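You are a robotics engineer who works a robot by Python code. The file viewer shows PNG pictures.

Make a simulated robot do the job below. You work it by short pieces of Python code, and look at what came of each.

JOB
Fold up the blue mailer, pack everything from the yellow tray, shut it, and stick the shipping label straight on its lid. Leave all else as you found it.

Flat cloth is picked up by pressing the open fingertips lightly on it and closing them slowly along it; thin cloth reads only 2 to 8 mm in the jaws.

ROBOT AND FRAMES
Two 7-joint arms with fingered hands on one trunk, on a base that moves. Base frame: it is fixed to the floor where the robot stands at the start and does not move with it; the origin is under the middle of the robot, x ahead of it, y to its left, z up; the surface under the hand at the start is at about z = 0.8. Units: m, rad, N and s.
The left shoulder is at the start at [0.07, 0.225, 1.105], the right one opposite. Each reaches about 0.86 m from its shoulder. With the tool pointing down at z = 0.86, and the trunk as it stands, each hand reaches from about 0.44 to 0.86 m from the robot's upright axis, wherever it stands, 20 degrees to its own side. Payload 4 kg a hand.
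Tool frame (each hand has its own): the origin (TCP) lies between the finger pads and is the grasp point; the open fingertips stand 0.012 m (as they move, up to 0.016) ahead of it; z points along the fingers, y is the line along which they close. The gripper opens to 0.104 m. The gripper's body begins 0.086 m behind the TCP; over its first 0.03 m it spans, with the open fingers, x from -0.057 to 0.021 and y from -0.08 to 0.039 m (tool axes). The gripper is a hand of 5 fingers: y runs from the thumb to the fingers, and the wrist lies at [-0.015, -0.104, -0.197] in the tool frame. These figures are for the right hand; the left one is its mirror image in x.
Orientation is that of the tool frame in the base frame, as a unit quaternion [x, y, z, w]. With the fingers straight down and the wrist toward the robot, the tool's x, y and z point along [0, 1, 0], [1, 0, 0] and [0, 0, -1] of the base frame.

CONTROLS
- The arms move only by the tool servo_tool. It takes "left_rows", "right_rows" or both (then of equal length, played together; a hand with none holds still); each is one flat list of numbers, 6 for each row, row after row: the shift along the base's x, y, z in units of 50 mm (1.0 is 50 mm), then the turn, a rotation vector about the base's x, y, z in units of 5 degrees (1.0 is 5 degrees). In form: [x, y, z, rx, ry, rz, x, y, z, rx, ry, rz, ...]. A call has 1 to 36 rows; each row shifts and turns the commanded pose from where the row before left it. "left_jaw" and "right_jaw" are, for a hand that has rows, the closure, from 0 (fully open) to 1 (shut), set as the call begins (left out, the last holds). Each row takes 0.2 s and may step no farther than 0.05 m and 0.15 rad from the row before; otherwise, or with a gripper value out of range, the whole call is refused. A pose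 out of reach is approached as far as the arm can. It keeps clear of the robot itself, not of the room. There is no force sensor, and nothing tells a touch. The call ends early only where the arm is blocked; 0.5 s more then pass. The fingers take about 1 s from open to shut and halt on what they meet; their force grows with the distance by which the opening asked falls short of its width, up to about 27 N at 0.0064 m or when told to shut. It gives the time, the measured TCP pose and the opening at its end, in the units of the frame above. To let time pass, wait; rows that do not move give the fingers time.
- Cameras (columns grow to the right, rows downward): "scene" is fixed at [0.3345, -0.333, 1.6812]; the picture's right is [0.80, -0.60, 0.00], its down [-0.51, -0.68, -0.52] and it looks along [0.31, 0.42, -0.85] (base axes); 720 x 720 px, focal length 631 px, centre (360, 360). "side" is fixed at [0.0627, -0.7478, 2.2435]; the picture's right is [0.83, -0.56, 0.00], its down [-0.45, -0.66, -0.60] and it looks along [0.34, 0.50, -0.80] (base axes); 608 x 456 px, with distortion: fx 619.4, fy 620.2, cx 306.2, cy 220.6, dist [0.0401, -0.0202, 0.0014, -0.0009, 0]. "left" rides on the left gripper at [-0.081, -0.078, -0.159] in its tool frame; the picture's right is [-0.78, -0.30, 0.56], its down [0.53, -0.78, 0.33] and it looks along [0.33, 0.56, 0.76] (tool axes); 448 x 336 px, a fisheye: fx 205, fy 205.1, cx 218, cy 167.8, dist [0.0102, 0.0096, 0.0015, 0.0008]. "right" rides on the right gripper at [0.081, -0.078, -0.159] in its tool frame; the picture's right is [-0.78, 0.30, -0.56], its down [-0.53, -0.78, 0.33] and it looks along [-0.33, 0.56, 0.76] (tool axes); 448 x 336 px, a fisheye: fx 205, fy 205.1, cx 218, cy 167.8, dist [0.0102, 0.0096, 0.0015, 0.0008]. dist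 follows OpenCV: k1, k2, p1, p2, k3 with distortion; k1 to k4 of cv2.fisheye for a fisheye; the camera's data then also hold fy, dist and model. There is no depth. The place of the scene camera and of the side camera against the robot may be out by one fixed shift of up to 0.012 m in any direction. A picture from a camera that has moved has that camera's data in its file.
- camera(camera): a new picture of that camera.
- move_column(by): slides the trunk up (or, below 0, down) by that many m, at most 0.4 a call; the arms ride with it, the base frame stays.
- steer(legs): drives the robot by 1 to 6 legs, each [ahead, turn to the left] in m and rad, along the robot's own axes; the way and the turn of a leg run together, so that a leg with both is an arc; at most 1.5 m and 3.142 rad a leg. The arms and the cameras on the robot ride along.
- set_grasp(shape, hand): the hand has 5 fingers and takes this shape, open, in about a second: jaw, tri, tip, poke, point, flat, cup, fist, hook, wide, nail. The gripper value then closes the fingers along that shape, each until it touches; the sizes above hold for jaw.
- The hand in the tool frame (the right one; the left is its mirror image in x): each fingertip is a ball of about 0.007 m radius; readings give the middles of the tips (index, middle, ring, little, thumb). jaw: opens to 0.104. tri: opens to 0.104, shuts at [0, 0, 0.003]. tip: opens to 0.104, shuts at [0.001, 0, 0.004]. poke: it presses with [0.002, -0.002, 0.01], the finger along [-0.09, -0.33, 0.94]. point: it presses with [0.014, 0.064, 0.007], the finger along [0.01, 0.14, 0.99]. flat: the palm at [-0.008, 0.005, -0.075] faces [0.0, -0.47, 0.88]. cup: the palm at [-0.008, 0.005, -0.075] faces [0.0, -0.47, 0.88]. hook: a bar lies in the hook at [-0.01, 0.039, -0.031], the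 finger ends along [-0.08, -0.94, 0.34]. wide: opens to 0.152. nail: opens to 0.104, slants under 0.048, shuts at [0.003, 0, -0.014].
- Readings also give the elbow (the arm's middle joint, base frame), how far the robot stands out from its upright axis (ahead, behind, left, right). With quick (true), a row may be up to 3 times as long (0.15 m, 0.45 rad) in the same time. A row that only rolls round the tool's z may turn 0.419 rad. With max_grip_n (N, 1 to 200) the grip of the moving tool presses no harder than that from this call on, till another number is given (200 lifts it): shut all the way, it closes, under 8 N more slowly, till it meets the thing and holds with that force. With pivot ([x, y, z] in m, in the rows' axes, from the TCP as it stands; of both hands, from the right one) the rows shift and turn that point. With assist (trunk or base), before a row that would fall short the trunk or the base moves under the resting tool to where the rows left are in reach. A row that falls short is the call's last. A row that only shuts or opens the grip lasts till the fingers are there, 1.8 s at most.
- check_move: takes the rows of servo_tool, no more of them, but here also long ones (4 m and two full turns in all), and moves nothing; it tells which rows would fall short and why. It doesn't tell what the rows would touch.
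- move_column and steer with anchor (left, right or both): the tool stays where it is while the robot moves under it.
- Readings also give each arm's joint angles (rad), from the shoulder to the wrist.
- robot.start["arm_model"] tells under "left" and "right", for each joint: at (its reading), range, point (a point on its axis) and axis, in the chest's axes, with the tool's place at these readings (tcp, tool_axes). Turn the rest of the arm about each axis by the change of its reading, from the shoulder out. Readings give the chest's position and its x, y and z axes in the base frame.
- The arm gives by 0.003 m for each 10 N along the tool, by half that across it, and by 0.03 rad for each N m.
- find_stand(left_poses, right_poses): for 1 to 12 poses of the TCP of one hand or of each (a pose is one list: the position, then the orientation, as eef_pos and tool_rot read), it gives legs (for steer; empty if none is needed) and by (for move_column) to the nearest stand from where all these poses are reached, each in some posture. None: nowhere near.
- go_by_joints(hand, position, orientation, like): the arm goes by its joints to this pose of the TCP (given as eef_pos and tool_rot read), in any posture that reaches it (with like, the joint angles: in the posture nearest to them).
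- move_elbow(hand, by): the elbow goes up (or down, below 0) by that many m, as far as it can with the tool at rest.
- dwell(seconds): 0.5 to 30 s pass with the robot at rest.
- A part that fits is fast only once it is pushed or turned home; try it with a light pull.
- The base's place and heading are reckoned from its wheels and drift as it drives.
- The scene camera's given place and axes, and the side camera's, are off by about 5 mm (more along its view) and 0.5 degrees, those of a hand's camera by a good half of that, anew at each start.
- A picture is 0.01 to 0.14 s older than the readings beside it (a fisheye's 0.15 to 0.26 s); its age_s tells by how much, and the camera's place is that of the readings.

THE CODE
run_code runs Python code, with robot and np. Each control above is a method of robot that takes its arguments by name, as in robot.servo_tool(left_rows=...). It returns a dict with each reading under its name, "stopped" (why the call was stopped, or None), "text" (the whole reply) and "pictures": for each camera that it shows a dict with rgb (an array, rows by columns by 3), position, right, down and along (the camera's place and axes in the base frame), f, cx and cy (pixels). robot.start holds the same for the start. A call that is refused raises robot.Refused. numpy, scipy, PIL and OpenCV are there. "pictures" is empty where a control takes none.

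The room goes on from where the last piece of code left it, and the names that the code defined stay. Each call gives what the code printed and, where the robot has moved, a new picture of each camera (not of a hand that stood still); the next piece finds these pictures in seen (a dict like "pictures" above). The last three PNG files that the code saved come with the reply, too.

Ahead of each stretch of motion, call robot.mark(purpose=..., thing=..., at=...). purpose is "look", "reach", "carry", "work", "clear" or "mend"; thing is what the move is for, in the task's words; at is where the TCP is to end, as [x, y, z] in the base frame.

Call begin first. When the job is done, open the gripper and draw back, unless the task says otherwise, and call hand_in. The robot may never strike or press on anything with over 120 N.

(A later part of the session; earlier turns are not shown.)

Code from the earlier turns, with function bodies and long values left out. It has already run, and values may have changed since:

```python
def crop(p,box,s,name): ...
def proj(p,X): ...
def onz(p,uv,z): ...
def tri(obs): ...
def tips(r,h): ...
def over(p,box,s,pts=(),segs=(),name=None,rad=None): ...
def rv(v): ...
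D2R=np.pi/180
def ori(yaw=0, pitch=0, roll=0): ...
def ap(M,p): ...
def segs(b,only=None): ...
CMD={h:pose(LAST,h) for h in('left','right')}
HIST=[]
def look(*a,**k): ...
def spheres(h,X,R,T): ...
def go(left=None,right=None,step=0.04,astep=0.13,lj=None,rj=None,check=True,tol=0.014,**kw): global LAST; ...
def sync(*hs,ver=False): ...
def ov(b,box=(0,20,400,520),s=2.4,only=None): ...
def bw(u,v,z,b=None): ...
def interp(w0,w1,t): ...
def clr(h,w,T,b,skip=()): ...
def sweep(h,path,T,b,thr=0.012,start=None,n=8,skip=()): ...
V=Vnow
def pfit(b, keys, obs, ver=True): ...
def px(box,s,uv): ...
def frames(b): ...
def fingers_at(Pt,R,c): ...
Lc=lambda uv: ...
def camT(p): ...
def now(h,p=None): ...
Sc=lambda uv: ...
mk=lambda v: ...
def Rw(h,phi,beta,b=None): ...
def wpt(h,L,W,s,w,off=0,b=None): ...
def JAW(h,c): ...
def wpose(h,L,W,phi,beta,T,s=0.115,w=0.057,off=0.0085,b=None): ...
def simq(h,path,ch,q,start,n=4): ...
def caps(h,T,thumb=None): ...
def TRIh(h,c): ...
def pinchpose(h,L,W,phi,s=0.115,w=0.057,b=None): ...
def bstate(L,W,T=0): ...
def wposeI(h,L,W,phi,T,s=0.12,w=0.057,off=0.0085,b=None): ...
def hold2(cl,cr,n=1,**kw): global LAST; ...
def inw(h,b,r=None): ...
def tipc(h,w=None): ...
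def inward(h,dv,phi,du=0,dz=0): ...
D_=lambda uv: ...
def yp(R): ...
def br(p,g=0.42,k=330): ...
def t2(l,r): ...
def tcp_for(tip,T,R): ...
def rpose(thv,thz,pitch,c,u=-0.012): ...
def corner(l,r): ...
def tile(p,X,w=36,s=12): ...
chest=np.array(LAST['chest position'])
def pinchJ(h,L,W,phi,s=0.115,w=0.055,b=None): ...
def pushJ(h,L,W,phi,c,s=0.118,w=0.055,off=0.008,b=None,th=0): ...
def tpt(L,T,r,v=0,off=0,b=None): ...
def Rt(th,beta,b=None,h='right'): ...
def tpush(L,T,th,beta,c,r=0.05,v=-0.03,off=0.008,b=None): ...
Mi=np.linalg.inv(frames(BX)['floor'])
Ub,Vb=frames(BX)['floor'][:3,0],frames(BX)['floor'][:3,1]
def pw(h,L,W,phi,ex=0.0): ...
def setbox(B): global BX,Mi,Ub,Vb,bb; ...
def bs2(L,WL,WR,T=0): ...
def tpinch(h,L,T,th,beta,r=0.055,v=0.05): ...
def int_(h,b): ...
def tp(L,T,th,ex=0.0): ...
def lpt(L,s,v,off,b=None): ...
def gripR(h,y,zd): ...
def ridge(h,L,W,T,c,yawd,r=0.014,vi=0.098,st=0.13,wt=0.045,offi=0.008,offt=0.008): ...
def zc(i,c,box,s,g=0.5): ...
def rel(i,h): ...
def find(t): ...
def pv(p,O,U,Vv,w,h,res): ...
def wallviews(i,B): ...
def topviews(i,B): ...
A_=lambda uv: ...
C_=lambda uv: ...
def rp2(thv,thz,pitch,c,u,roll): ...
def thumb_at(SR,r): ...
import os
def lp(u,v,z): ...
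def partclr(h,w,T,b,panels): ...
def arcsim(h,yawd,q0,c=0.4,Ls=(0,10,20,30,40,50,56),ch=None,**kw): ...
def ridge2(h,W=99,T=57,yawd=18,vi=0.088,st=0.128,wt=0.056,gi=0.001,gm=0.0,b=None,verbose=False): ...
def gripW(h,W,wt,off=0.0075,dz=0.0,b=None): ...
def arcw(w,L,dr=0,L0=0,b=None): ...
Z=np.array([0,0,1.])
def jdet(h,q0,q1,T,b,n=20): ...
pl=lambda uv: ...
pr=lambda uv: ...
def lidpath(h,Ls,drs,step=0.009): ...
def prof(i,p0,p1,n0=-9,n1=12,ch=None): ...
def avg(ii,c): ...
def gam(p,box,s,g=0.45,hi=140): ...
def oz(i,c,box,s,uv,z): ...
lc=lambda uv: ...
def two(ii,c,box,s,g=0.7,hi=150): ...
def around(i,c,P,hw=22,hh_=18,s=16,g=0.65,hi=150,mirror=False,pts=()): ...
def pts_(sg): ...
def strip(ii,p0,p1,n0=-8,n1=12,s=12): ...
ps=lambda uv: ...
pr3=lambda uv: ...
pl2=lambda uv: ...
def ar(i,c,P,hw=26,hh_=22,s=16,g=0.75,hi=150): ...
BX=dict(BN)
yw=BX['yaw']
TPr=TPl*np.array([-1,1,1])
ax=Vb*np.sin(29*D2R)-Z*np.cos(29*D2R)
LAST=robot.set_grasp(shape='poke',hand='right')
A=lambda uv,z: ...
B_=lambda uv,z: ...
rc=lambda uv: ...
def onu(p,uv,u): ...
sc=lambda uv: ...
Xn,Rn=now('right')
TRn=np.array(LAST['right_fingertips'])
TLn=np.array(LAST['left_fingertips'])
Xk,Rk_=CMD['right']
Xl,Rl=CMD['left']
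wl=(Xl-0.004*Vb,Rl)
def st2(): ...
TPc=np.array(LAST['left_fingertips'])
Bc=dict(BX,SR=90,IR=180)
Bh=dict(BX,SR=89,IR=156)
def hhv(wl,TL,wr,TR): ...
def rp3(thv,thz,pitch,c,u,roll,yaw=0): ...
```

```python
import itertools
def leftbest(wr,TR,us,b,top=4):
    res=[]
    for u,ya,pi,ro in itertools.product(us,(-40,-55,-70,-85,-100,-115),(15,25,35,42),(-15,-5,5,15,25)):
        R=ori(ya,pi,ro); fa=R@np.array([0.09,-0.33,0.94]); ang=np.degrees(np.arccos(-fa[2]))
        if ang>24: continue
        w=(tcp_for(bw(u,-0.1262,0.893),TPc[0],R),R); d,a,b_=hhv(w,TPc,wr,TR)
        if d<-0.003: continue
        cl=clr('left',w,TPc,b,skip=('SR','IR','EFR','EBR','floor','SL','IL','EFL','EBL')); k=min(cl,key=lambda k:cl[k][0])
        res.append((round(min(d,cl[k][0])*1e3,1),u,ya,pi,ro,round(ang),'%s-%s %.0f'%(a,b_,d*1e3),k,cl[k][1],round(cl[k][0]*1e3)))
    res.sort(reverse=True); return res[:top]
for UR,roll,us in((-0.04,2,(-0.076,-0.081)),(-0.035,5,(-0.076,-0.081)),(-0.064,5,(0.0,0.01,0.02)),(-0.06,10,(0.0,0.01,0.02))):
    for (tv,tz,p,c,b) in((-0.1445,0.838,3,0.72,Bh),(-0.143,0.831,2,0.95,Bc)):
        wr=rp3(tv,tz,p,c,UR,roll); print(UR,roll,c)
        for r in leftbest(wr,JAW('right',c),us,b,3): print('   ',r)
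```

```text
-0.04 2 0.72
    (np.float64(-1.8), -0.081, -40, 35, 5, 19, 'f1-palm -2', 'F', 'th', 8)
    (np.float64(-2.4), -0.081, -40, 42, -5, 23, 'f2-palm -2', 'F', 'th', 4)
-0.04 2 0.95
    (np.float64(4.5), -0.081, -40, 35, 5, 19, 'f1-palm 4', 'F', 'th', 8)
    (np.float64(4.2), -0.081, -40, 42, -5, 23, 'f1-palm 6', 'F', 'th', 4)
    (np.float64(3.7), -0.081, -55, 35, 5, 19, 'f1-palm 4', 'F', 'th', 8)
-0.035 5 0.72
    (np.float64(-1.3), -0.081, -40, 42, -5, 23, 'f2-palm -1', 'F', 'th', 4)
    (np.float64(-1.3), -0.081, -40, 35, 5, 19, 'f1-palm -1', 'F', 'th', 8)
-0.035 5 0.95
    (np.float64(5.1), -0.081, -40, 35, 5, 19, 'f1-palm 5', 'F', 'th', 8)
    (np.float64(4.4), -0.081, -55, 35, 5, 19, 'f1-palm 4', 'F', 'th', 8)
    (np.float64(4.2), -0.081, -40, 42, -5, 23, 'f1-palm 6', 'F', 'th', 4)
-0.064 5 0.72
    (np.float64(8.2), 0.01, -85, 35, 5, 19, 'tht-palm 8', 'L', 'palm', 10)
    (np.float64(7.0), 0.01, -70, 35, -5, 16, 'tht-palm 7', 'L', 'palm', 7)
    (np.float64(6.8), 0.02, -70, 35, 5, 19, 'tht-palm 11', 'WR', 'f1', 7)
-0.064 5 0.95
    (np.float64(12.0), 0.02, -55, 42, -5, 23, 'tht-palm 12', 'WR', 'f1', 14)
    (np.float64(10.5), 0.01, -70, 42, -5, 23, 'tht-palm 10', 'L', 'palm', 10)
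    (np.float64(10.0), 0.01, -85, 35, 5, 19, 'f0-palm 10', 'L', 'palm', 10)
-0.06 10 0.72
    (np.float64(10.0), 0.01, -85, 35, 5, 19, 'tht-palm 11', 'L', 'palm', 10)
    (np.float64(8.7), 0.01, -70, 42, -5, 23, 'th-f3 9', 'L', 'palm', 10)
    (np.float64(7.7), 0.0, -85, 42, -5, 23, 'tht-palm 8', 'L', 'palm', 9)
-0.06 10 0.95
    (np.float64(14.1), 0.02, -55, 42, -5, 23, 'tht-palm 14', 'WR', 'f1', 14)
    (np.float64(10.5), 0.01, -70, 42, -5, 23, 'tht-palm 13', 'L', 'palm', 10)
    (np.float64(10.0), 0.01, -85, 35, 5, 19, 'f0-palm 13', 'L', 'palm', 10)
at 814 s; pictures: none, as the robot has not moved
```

```python
UR=-0.056; c0=0.38
tv,tz=thumb_at(57,0.066); ra=rp3(tv-0.004,tz-0.002,48,c0,UR,9)
e=(ra[0]-0.012*ra[1][:,2]-0.008*Vb+0.004*Z,ra[1])
Xk,Rk_=CMD['right']
pth=[(Xk-0.02*ax,Rk_,0.008),(e[0]+0.006*Z,e[1],0.02)]
sweep('right',pth,TPr,dict(BX,SR=58),0.02); print({k:(round(v[0]*1e3),v[1]) for k,v in clr('right',pth[-1][:2],JAW('right',0),dict(BX,SR=58)).items() if v[0]<0.02})
print({k:(round(v[0]*1e3),v[1]) for k,v in clr('right',pth[-1][:2],JAW('right',0.6),dict(BX,SR=58)).items() if v[0]<0.02})
PR=[rp3(*thumb_at(S,r),p,c0,UR,ro) for S,r,p,ro in [(64,0.066,42,9),(75,0.066,34,9),(85,0.064,24,9),(87.5,0.056,14,9),(87.5,0.049,6,9)]]
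BsR=[dict(BX,SR=57)]*2+[dict(BX,SR=S,IR=I) for S,I in [(64,113),(75,113),(85,113),(87.5,116),(87.5,126)]]
sweep('right',[ra]+PR,JAW('right',c0),BsR,0.016,start=e)
w1=rp3(-0.1465,0.841,4,0.68,UR,9)
sweep('right',[w1],JAW('right',0.68),dict(BX,SR=88,IR=150),0.016,start=PR[-1])
for q_,er,el in simq('right',[e,ra]+PR+[w1],chest,LAST['right_joint angles'],CMD['right']): print(np.round(q_,2),round(er*1e3,1),np.round(el,2))
```

```text
r 0 [0.544 0.222 0.893] SR:f0 6i@0.1 | IR:f0 -7o@0.4
r 1 [0.527 0.224 0.899] SR:f0 12i@0.1 | IR:f0 5o@0.1
{}
{'SR': (4, 'tht'), 'IR': (6, 'tht')}
r 0 [0.528 0.241 0.881] SR:tht 5o@1.0 | IR:f0 12o@1.0
r 1 [0.528 0.254 0.885] SR:tht 1o@1.0 | IR:f0 12o@0.1
r 2 [0.528 0.269 0.887] SR:tht 1o@1.0 | IR:th 14i@0.1
r 3 [0.528 0.284 0.882] EFR:tht 9o@1.0 | SR:tht 1o@1.0 | IR:th 15i@0.1
r 4 [0.529 0.29  0.868] EFR:tht 6o@1.0 | SR:tht 0o@1.0 | IR:f0 4o@1.0
r 5 [0.529 0.292 0.856] EFR:tht 6o@1.0 | SR:tht 0o@1.0 | IR:f0 2o@1.0
r 0 [0.531 0.275 0.845] F:f0 14i@1.0 | EFR:tht -8o@0.1 | SR:tht -8i@0.4 | IR:f0 -3o@1.0
[ 0.98  0.93 -1.95  1.48  0.13  1.04  0.45] 0.0 [ 0.39 -0.12  1.19]
[ 0.96  0.88 -1.94  1.45  0.14  1.01  0.44] 0.0 [ 0.39 -0.11  1.17]
[ 1.02  0.9  -1.97  1.58  0.1   0.83  0.48] 0.0 [ 0.4  -0.11  1.19]
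[ 1.12  0.9  -2.03  1.72  0.05  0.6   0.56] 0.0 [ 0.41 -0.11  1.21]
[ 1.25  0.84 -2.15  1.83  0.    0.33  0.68] 0.0 [ 0.43 -0.1   1.23]
[ 1.38  0.73 -2.3   1.89  0.01  0.1   0.76] 0.0 [ 0.46 -0.08  1.25]
[ 1.47  0.61 -2.41  1.92  0.07 -0.06  0.82] 0.0 [ 0.49 -0.05  1.27]
[ 1.47  0.61 -2.44  1.9   0.06 -0.06  0.81] 0.0 [ 0.49 -0.05  1.27]
at 814 s; pictures: none, as the robot has not moved
```

```python
robot.mark(purpose='mend',thing="the mailer's right side wall (fold it in again)",at=[float(x) for x in PR[-1][0]])
go(right=[(Xk-0.012*ax,Rk_,0.01),(e[0]+0.012*Z-0.006*Vb,e[1],0.02)],check=False,tol=0.03)
LAST=robot.set_grasp(shape='jaw',hand='right'); print(LAST['right_fingertips'])
go(right=[(ra[0]-0.003*Vb,ra[1],0.008)],rj=c0,max_grip_n=14)
sync('right')
look(BX); look(BX); ov(BX,(120,100,420,400),3.2)
print(np.round(ap(Mi,tips(LAST,'right')),4),np.round(ap(Mi,tips(LAST,'left')[0]),4))
```

```text
right t 815.5 pos [0.5274 0.2187 0.9038] err mm [-0.3  1.  -1. ] deg [0.1 0.3 0.3] gap 0.0001 q [1.009, 0.955, -1.95, 1.506, 0.108, 1.045, 0.487] el [0.3786, -0.1243, 1.1918]
[[0.0052, 0.0572, 0.0026], [-0.0096, 0.0497, 0.004], [-0.027, 0.0548, 0.0022], [-0.0427, 0.0492, -0.0148], [0.0006, -0.0561, 0.0034]]
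4 rows: every row is in reach
right t 818.5 pos [0.5292 0.2377 0.88  ] err mm [ 1.2  0.1 -0.8] deg [0.1 0.3 0.3] gap 0.0619 q [0.955, 0.876, -1.932, 1.438, 0.124, 1.033, 0.456] el [0.3939, -0.1063, 1.1745]
[[-0.0691 -0.1324  0.1019]
 [-0.0527 -0.1317  0.1058]
 [-0.0378 -0.1324  0.1122]
 [-0.0237 -0.14    0.1239]
 [-0.0544 -0.1809  0.049 ]] [-0.0294  0.1442  0.022 ]
at 819 s; pictures: scene, right, side, c.png, a.png, b.png
```

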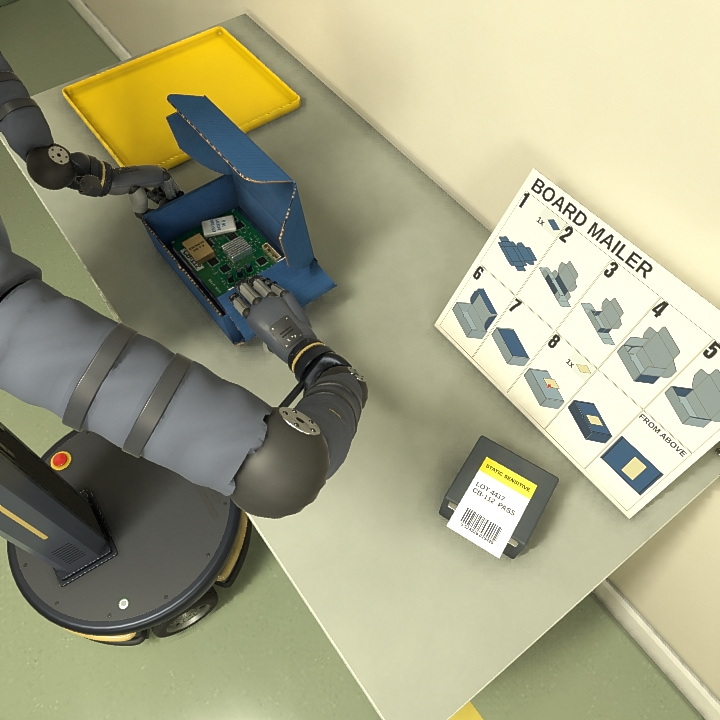

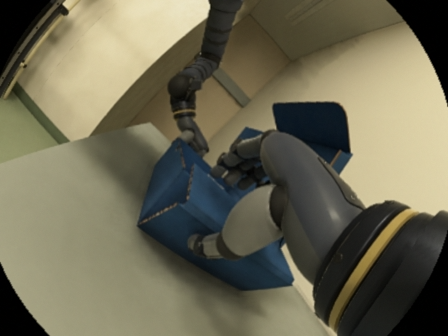

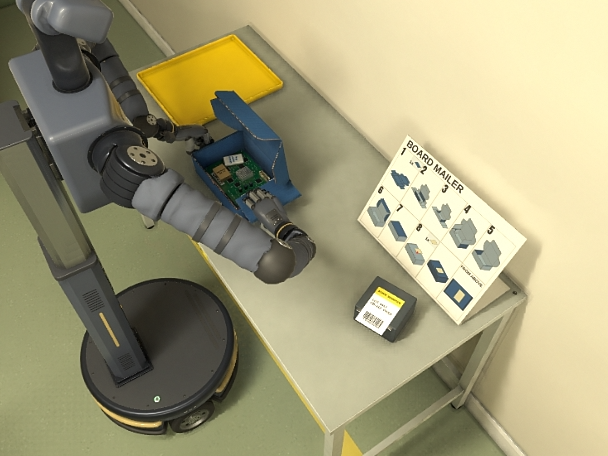

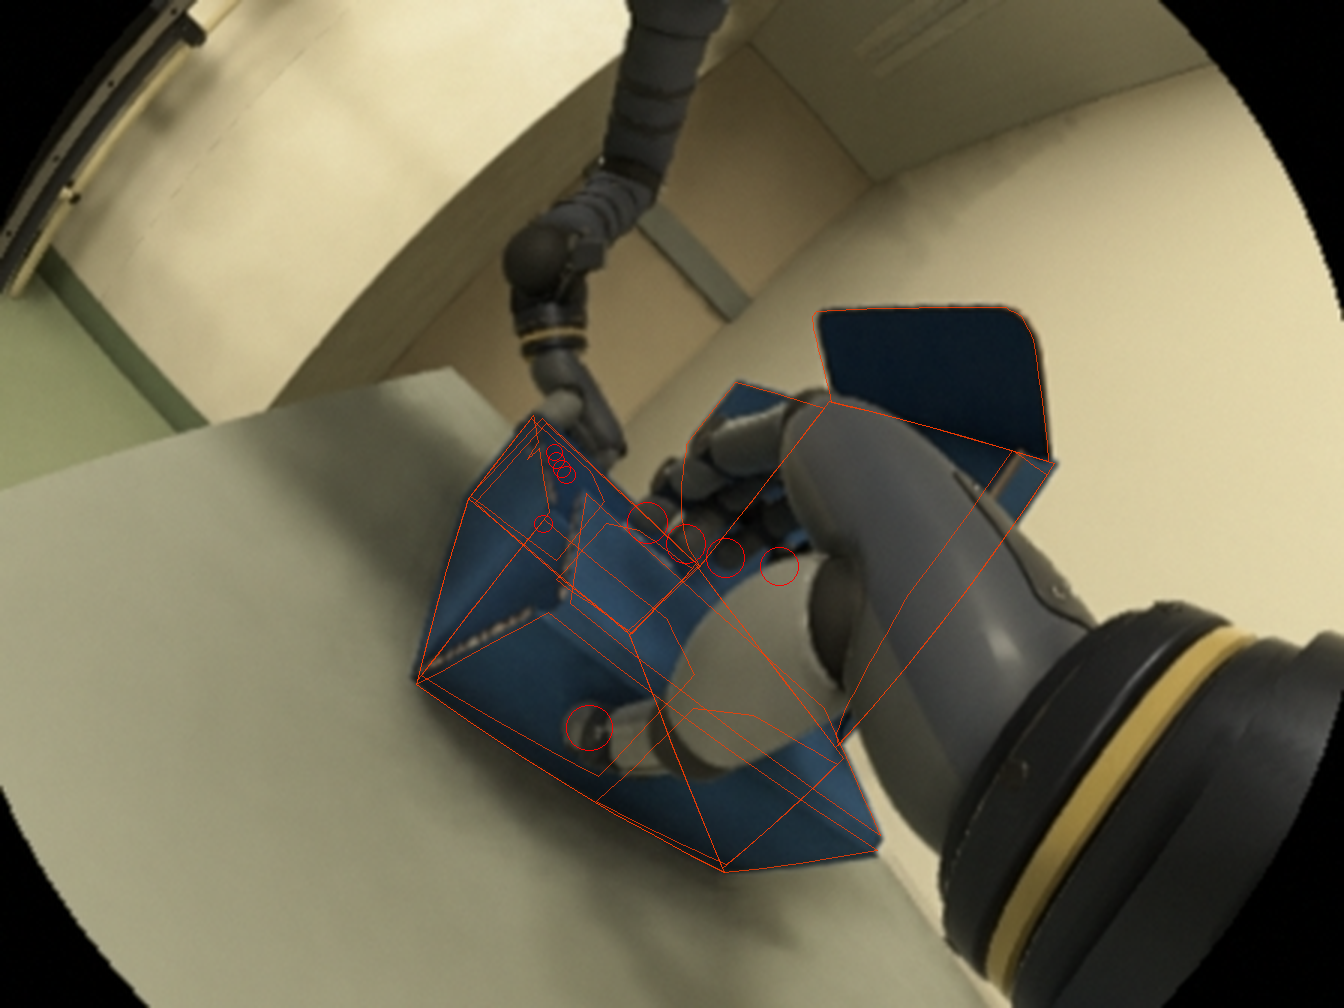

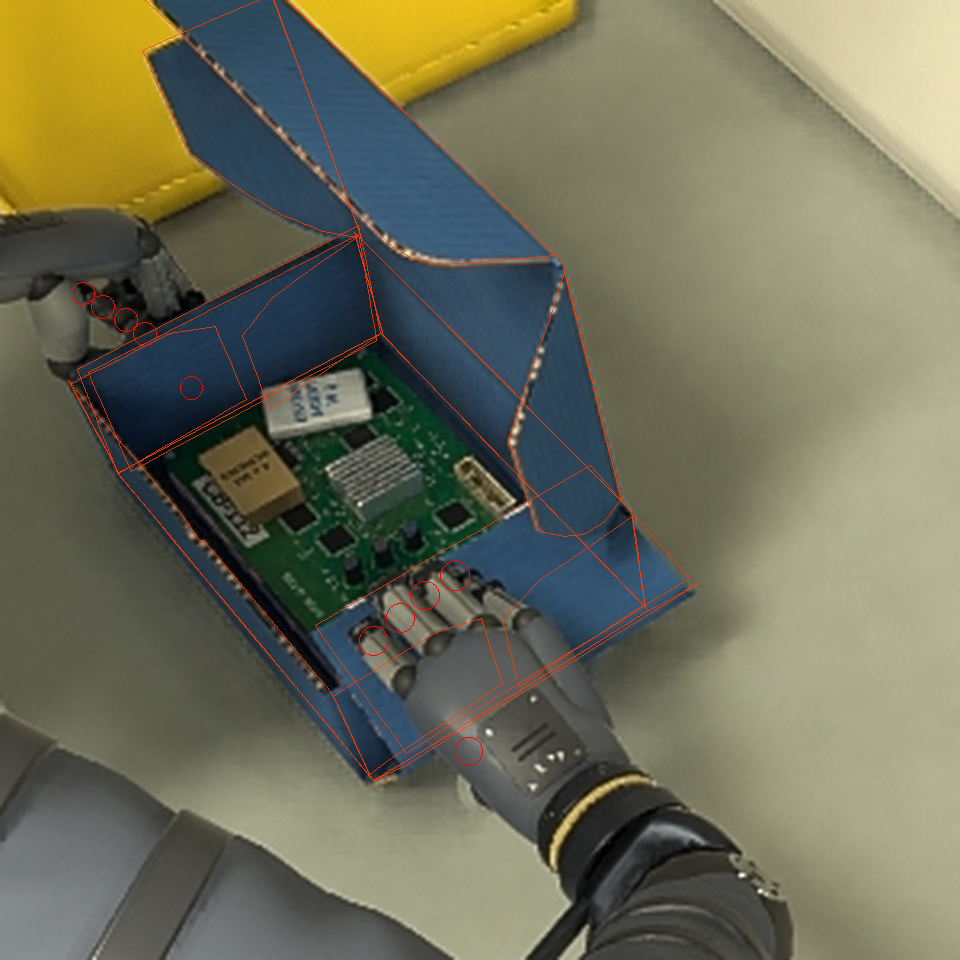

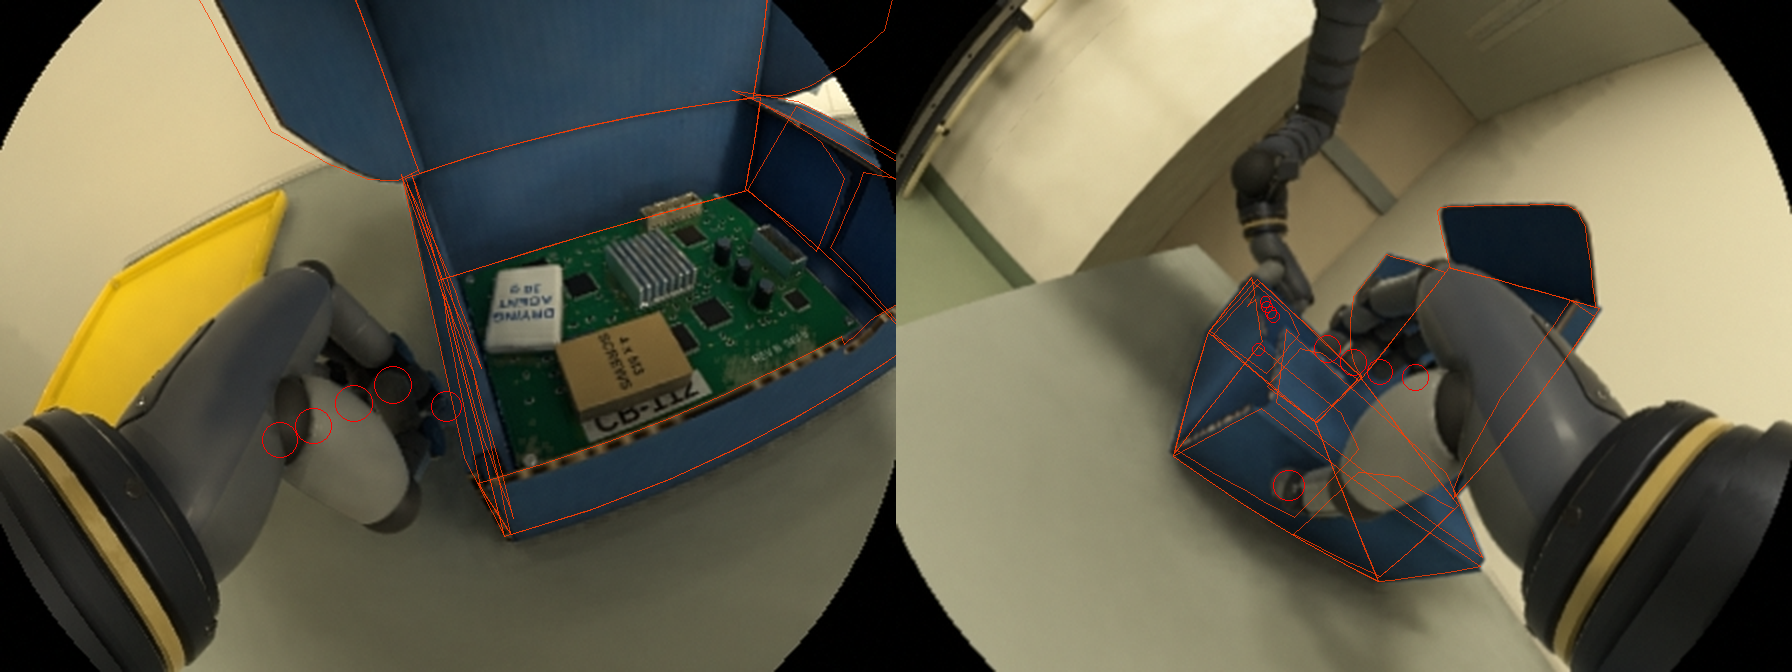

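```python
PR=[rp3(*thumb_at(S,r),p,c0,UR,ro) for S,r,p,ro in [(63,0.066,42,9),(75,0.066,34,9),(85,0.064,24,9),(87.5,0.056,14,9),(87.5,0.047,9,9)]]
PR2=[(w[0]+0.0012*Vb,w[1]) for w in PR]
go(right=PR2,step=0.015,astep=0.11)
b=dict(BX,SR=88,IR=126); look(b); look(b); ov(b,(120,100,420,400),3.2)
print(np.round(ap(Mi,tips(LAST,'right')),4)); n=len(HIST)-1
gam(avg([n-1,n],'left'),(330,20,448,190),7,0.6,120).save('b.png')
```

```text
9 rows: every row is in reach
right t 821.0 pos [0.5306 0.294  0.8553] err mm [ 1.5  1.3 -0.8] deg [-0.   0.4 -0.1] gap 0.0671 q [1.424, 0.642, -2.363, 1.894, -0.028, 0.009, 0.874] el [0.4821, -0.0536, 1.2563]
[[-0.0626 -0.0637  0.0556]
 [-0.045  -0.0632  0.0581]
 [-0.0301 -0.0638  0.0641]
 [-0.0164 -0.0638  0.0785]
 [-0.0538 -0.1424  0.0441]]
at 821 s; pictures: scene, right, side, c.png, a.png, b.png
```

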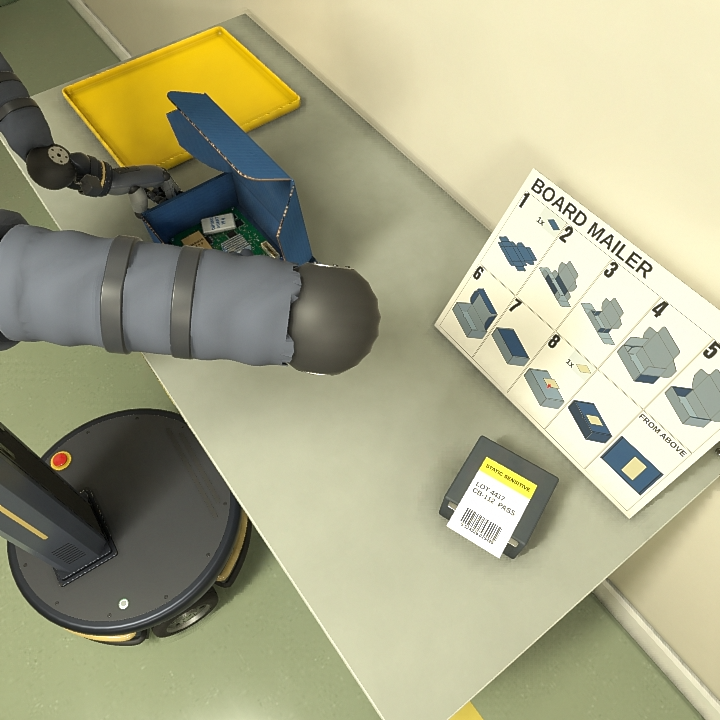

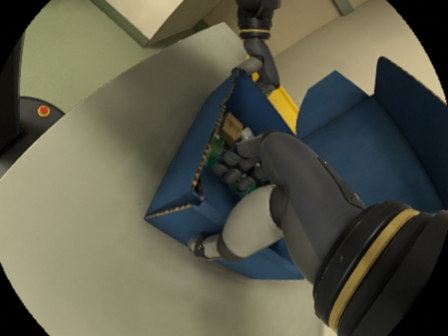

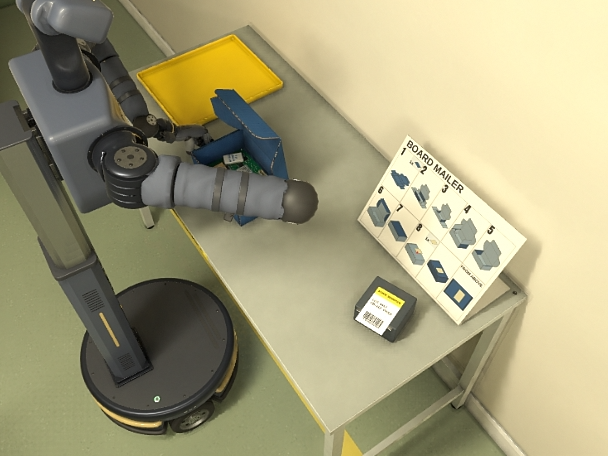

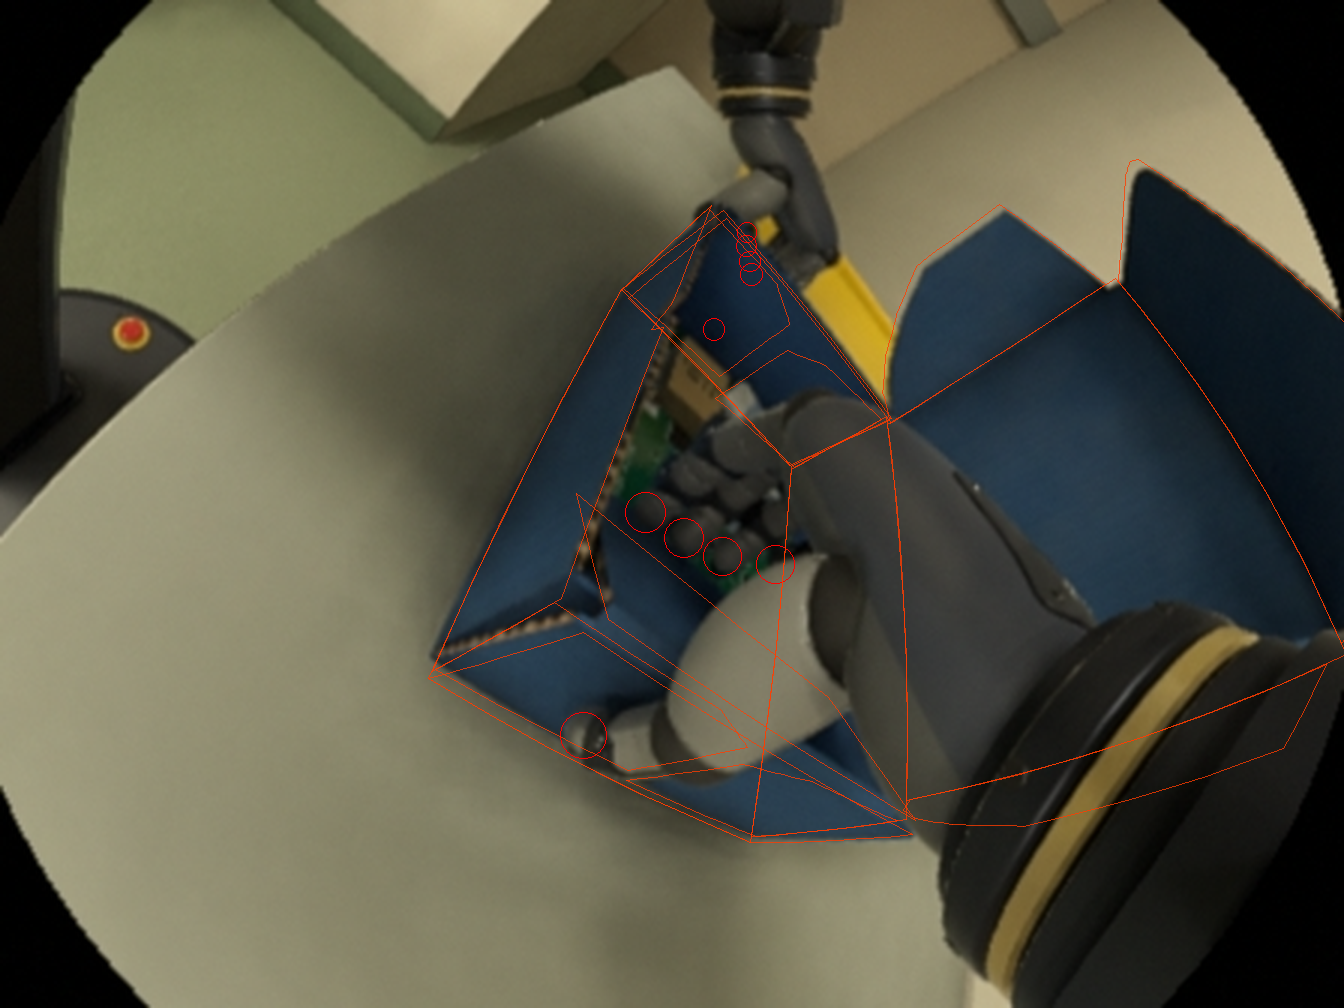

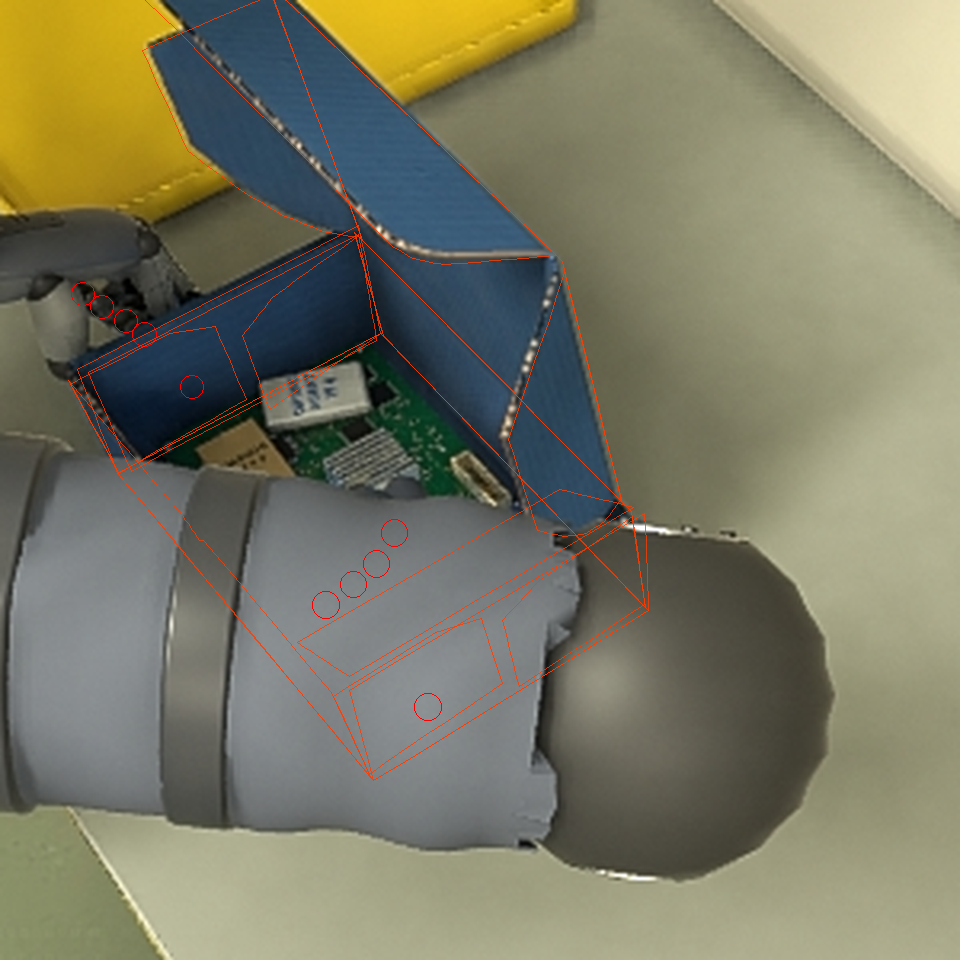

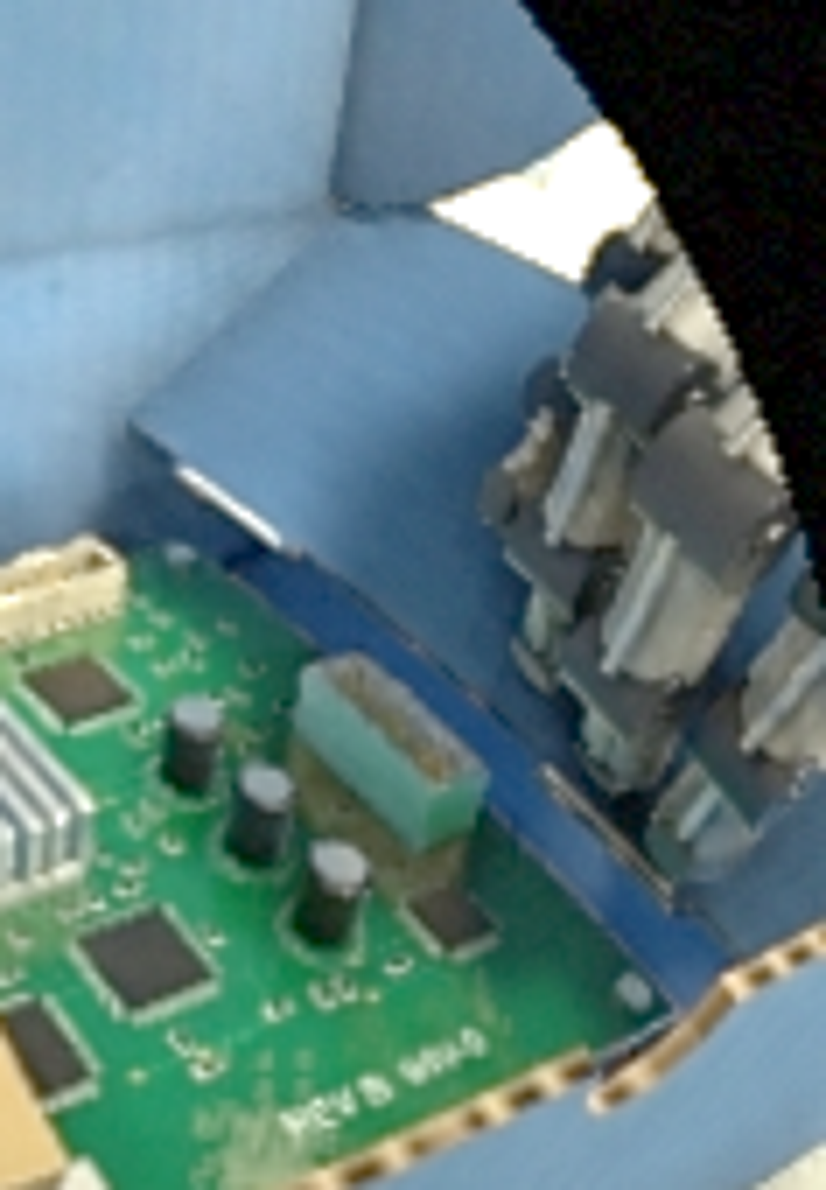

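```python
n=len(HIST)-1
gam(avg([n-1,n],'right'),(135,170,235,250),12,0.6,130).save('a.png')
over(br(V['left'],0.6,280),(170,0,448,290),4.5,np.zeros((0,3)),segs(dict(BX,SR=88,IR=126),['F','B','floor','L','IR']),'b.png')
os.remove('c.png')
```

```text
at 821 s; pictures: a.png, b.png
```

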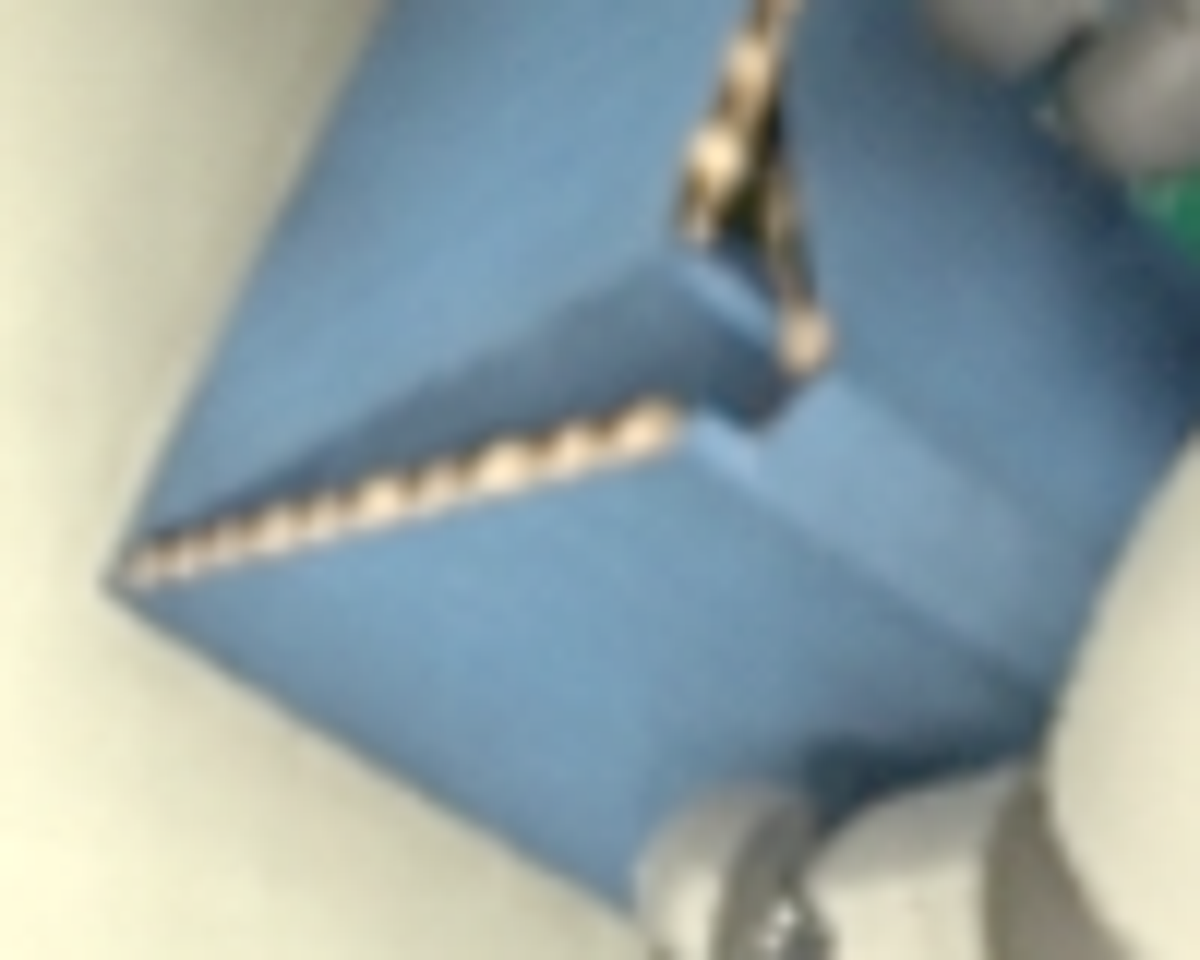

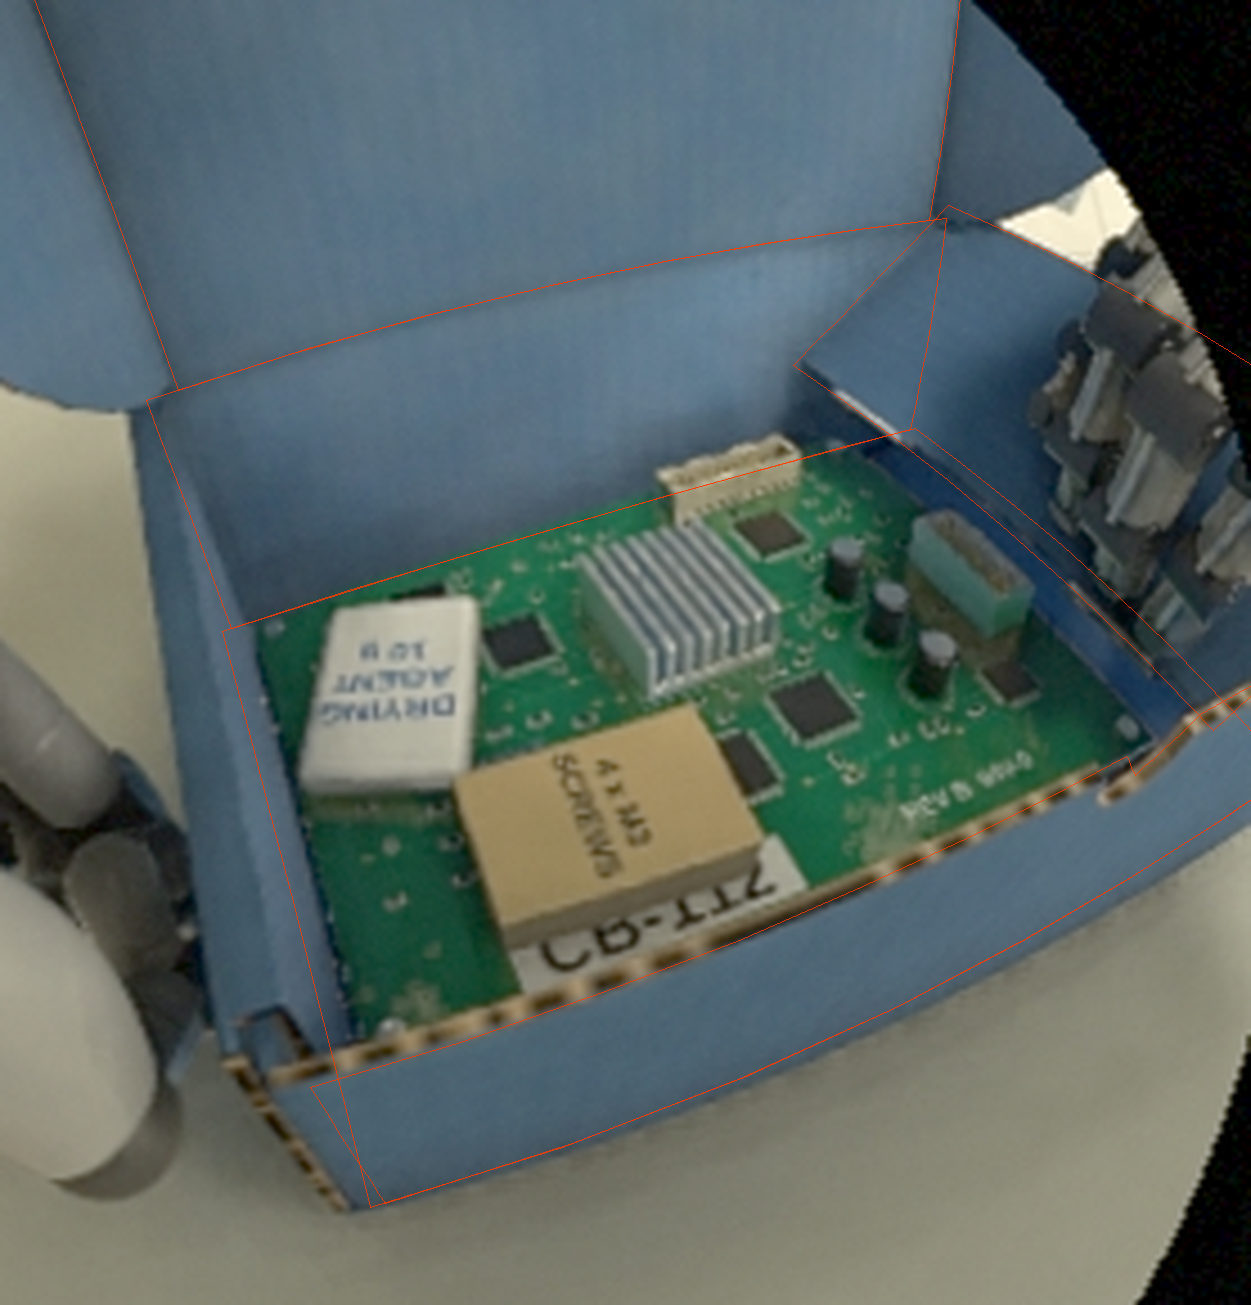

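```python
pl=lambda uv:px((170,0),4.5,uv); pr=lambda uv:px((135,170),12,uv); ps=lambda uv:px((120,100),3.2,uv)
obs=[('right','floor',(-0.0905,-0.1345),pr((110,585))),('right','F',(-0.082,-0.130),pr((697,243))),('right','SR',(-0.0896,-0.0835),pr((680,422))),
     ('left','F',(-0.082,0.130),pl((272,1078))),('left','floor',(-0.0905,0.1335),pl((345,1212))),('left','IR',(0.0835,-0.082),pl((805,362))),('left','L',(0.001,0.123),pl((172,385))),
     ('scene','L',(0.1764,-0.123),ps((556,258))),('scene','WL',(0.143,0.074),ps((147,47))),('scene','WR',(0.143,-0.074),ps((504,435))),('left','IR',(-0.035,-0.084),pl((1072,585)))]
b2=pfit(dict(BX,SR=86,IR=126),['x','y','yaw','F','SR','IR','L','WL','WR'],obs)
Mi2=np.linalg.inv(frames(b2)['floor'])
print(np.round(ap(Mi2,tips(LAST,'right')),4)); print(np.round(ap(Mi2,onz(V['left'],pl((1148,742)),0.819)),4),np.round(ap(Mi2,onz(V['left'],pl((850,440)),0.819)),4))
print(np.round(ap(np.linalg.inv(frames(b2)['IR']),tips(LAST,'right')),4))
```

```text
{'x': 0.5806, 'y': 0.4041, 'yaw': 1.7889, 'F': 86.7681, 'SR': 85.3745, 'IR': 126.4113, 'L': 3.4046, 'WL': 55.1951, 'WR': 58.0079} [-2.   0.8 -3.3  0.6 -0.5  1.6 -1.1 -1.5  0.1  0.1 -2.3 -0.2 -1.6  1.  -0.1 -0.3 -0.9 -0.1  0.1 -0.4 -1.1  1.3]
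[[-0.0608 -0.0691  0.0556]
 [-0.0432 -0.0683  0.0581]
 [-0.0283 -0.0687  0.0641]
 [-0.0146 -0.0685  0.0785]
 [-0.0509 -0.1477  0.0441]]
[-0.0665 -0.0786  0.018 ] [ 0.0715 -0.0837  0.018 ]
[[-0.0608 -0.0738 -0.0085]
 [-0.0432 -0.0731 -0.0111]
 [-0.0283 -0.0697 -0.0159]
 [-0.0146 -0.0623 -0.0282]
 [-0.0509 -0.0131  0.0426]]
at 821 s; pictures: none, as the robot has not moved
```

```python
BX=dict(b2); setbox(BX); yw=BX['yaw']
Rc=CMD['right'][1]
def rp4(thv,thz,c,u=-0.054,R=None):
    R=Rc if R is None else R
    return (tcp_for(bw(u,thv,0.801+thz),JAW('right',c)[4],R),R)
off=now('right')[0]-CMD['right'][0]; print(off)
R6=rv(-Vb*9*D2R)@ori(90+2.2,6)
wa=rp4(-0.1455,0.0365,0.54,R=interp((Z,Rc),(Z,R6),0.5)[1]); wb=rp4(-0.1435,0.032,0.70,R=R6)
for w,c,b in((wa,0.54,dict(BX,SR=87,IR=140)),(wb,0.70,dict(BX,SR=89,IR=156))):
    print(np.round(ap(np.linalg.inv(frames(b)['IR']),w[0]+JAW('right',c)[:2]@w[1].T),4),partclr('right',w,JAW('right',c),b,['SR','IR','WR','F']))
go(right=[wa+(0.006,)],rj=0.54,max_grip_n=14)
go(right=[wb+(0.006,)],rj=0.70,max_grip_n=14)
b=dict(BX,SR=89,IR=156); look(b); look(b); n=len(HIST)-1
print(np.round(ap(Mi,tips(LAST,'right')),4),LAST['right_fingertips'])
gam(avg([n-1,n],'right'),(125,150,235,250),10,0.6,130).save('a.png')
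over(br(V['left'],0.6,280),(170,0,448,290),4.5,np.zeros((0,3)),segs(b,['F','B','floor','L','IR']),'b.png')
```

```text
[0.0012 0.0024 0.0015]
[[-0.0617 -0.0666 -0.0069]
 [-0.0449 -0.0651 -0.0086]] {'SR': {np.str_('th'): 8, np.str_('tht'): 1}, 'IR': {np.str_('f0'): -1, np.str_('f1'): 1, np.str_('f2'): 6, np.str_('f3'): 16, np.str_('th'): 12}, 'WR': {}, 'F': {np.str_('f0'): 13}}
[[-0.0609 -0.0601 -0.0082]
 [-0.044  -0.058  -0.0093]] {'SR': {np.str_('th'): 9, np.str_('tht'): 0}, 'IR': {np.str_('f0'): 0, np.str_('palm'): 19, np.str_('f1'): 1, np.str_('f2'): 5, np.str_('f3'): 11, np.str_('th'): 16}, 'WR': {}, 'F': {np.str_('f0'): 12, np.str_('palm'): 16}}
3 rows: every row is in reach
right t 822.2 pos [0.5296 0.2874 0.8438] err mm [ 0.8 -0.9 -0.3] deg [-0.2  0.2  0.3] gap 0.0386 q [1.412, 0.632, -2.379, 1.876, -0.031, -0.009, 0.867] el [0.4833, -0.0547, 1.2504]
2 rows: every row is in reach
right t 823.5 pos [0.5293 0.2794 0.8376] err mm [-0.1 -2.8 -0.5] deg [-0.1  0.  -0. ] gap 0.0281 q [1.417, 0.623, -2.396, 1.871, -0.026, -0.03, 0.869] el [0.4869, -0.0512, 1.249]
[[-0.0609 -0.1066  0.0346]
 [-0.0442 -0.1062  0.0374]
 [-0.0288 -0.1061  0.0426]
 [-0.0155 -0.106   0.0573]
 [-0.0542 -0.1404  0.034 ]] [[0.0059, 0.0163, 0.0028], [-0.0111, 0.0166, 0.0026], [-0.0271, 0.0169, -0.0001], [-0.0425, 0.0182, -0.0125], [-0.0004, -0.0175, 0.0009]]
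at 824 s; pictures: scene, right, side, c.png, a.png, b.png
```

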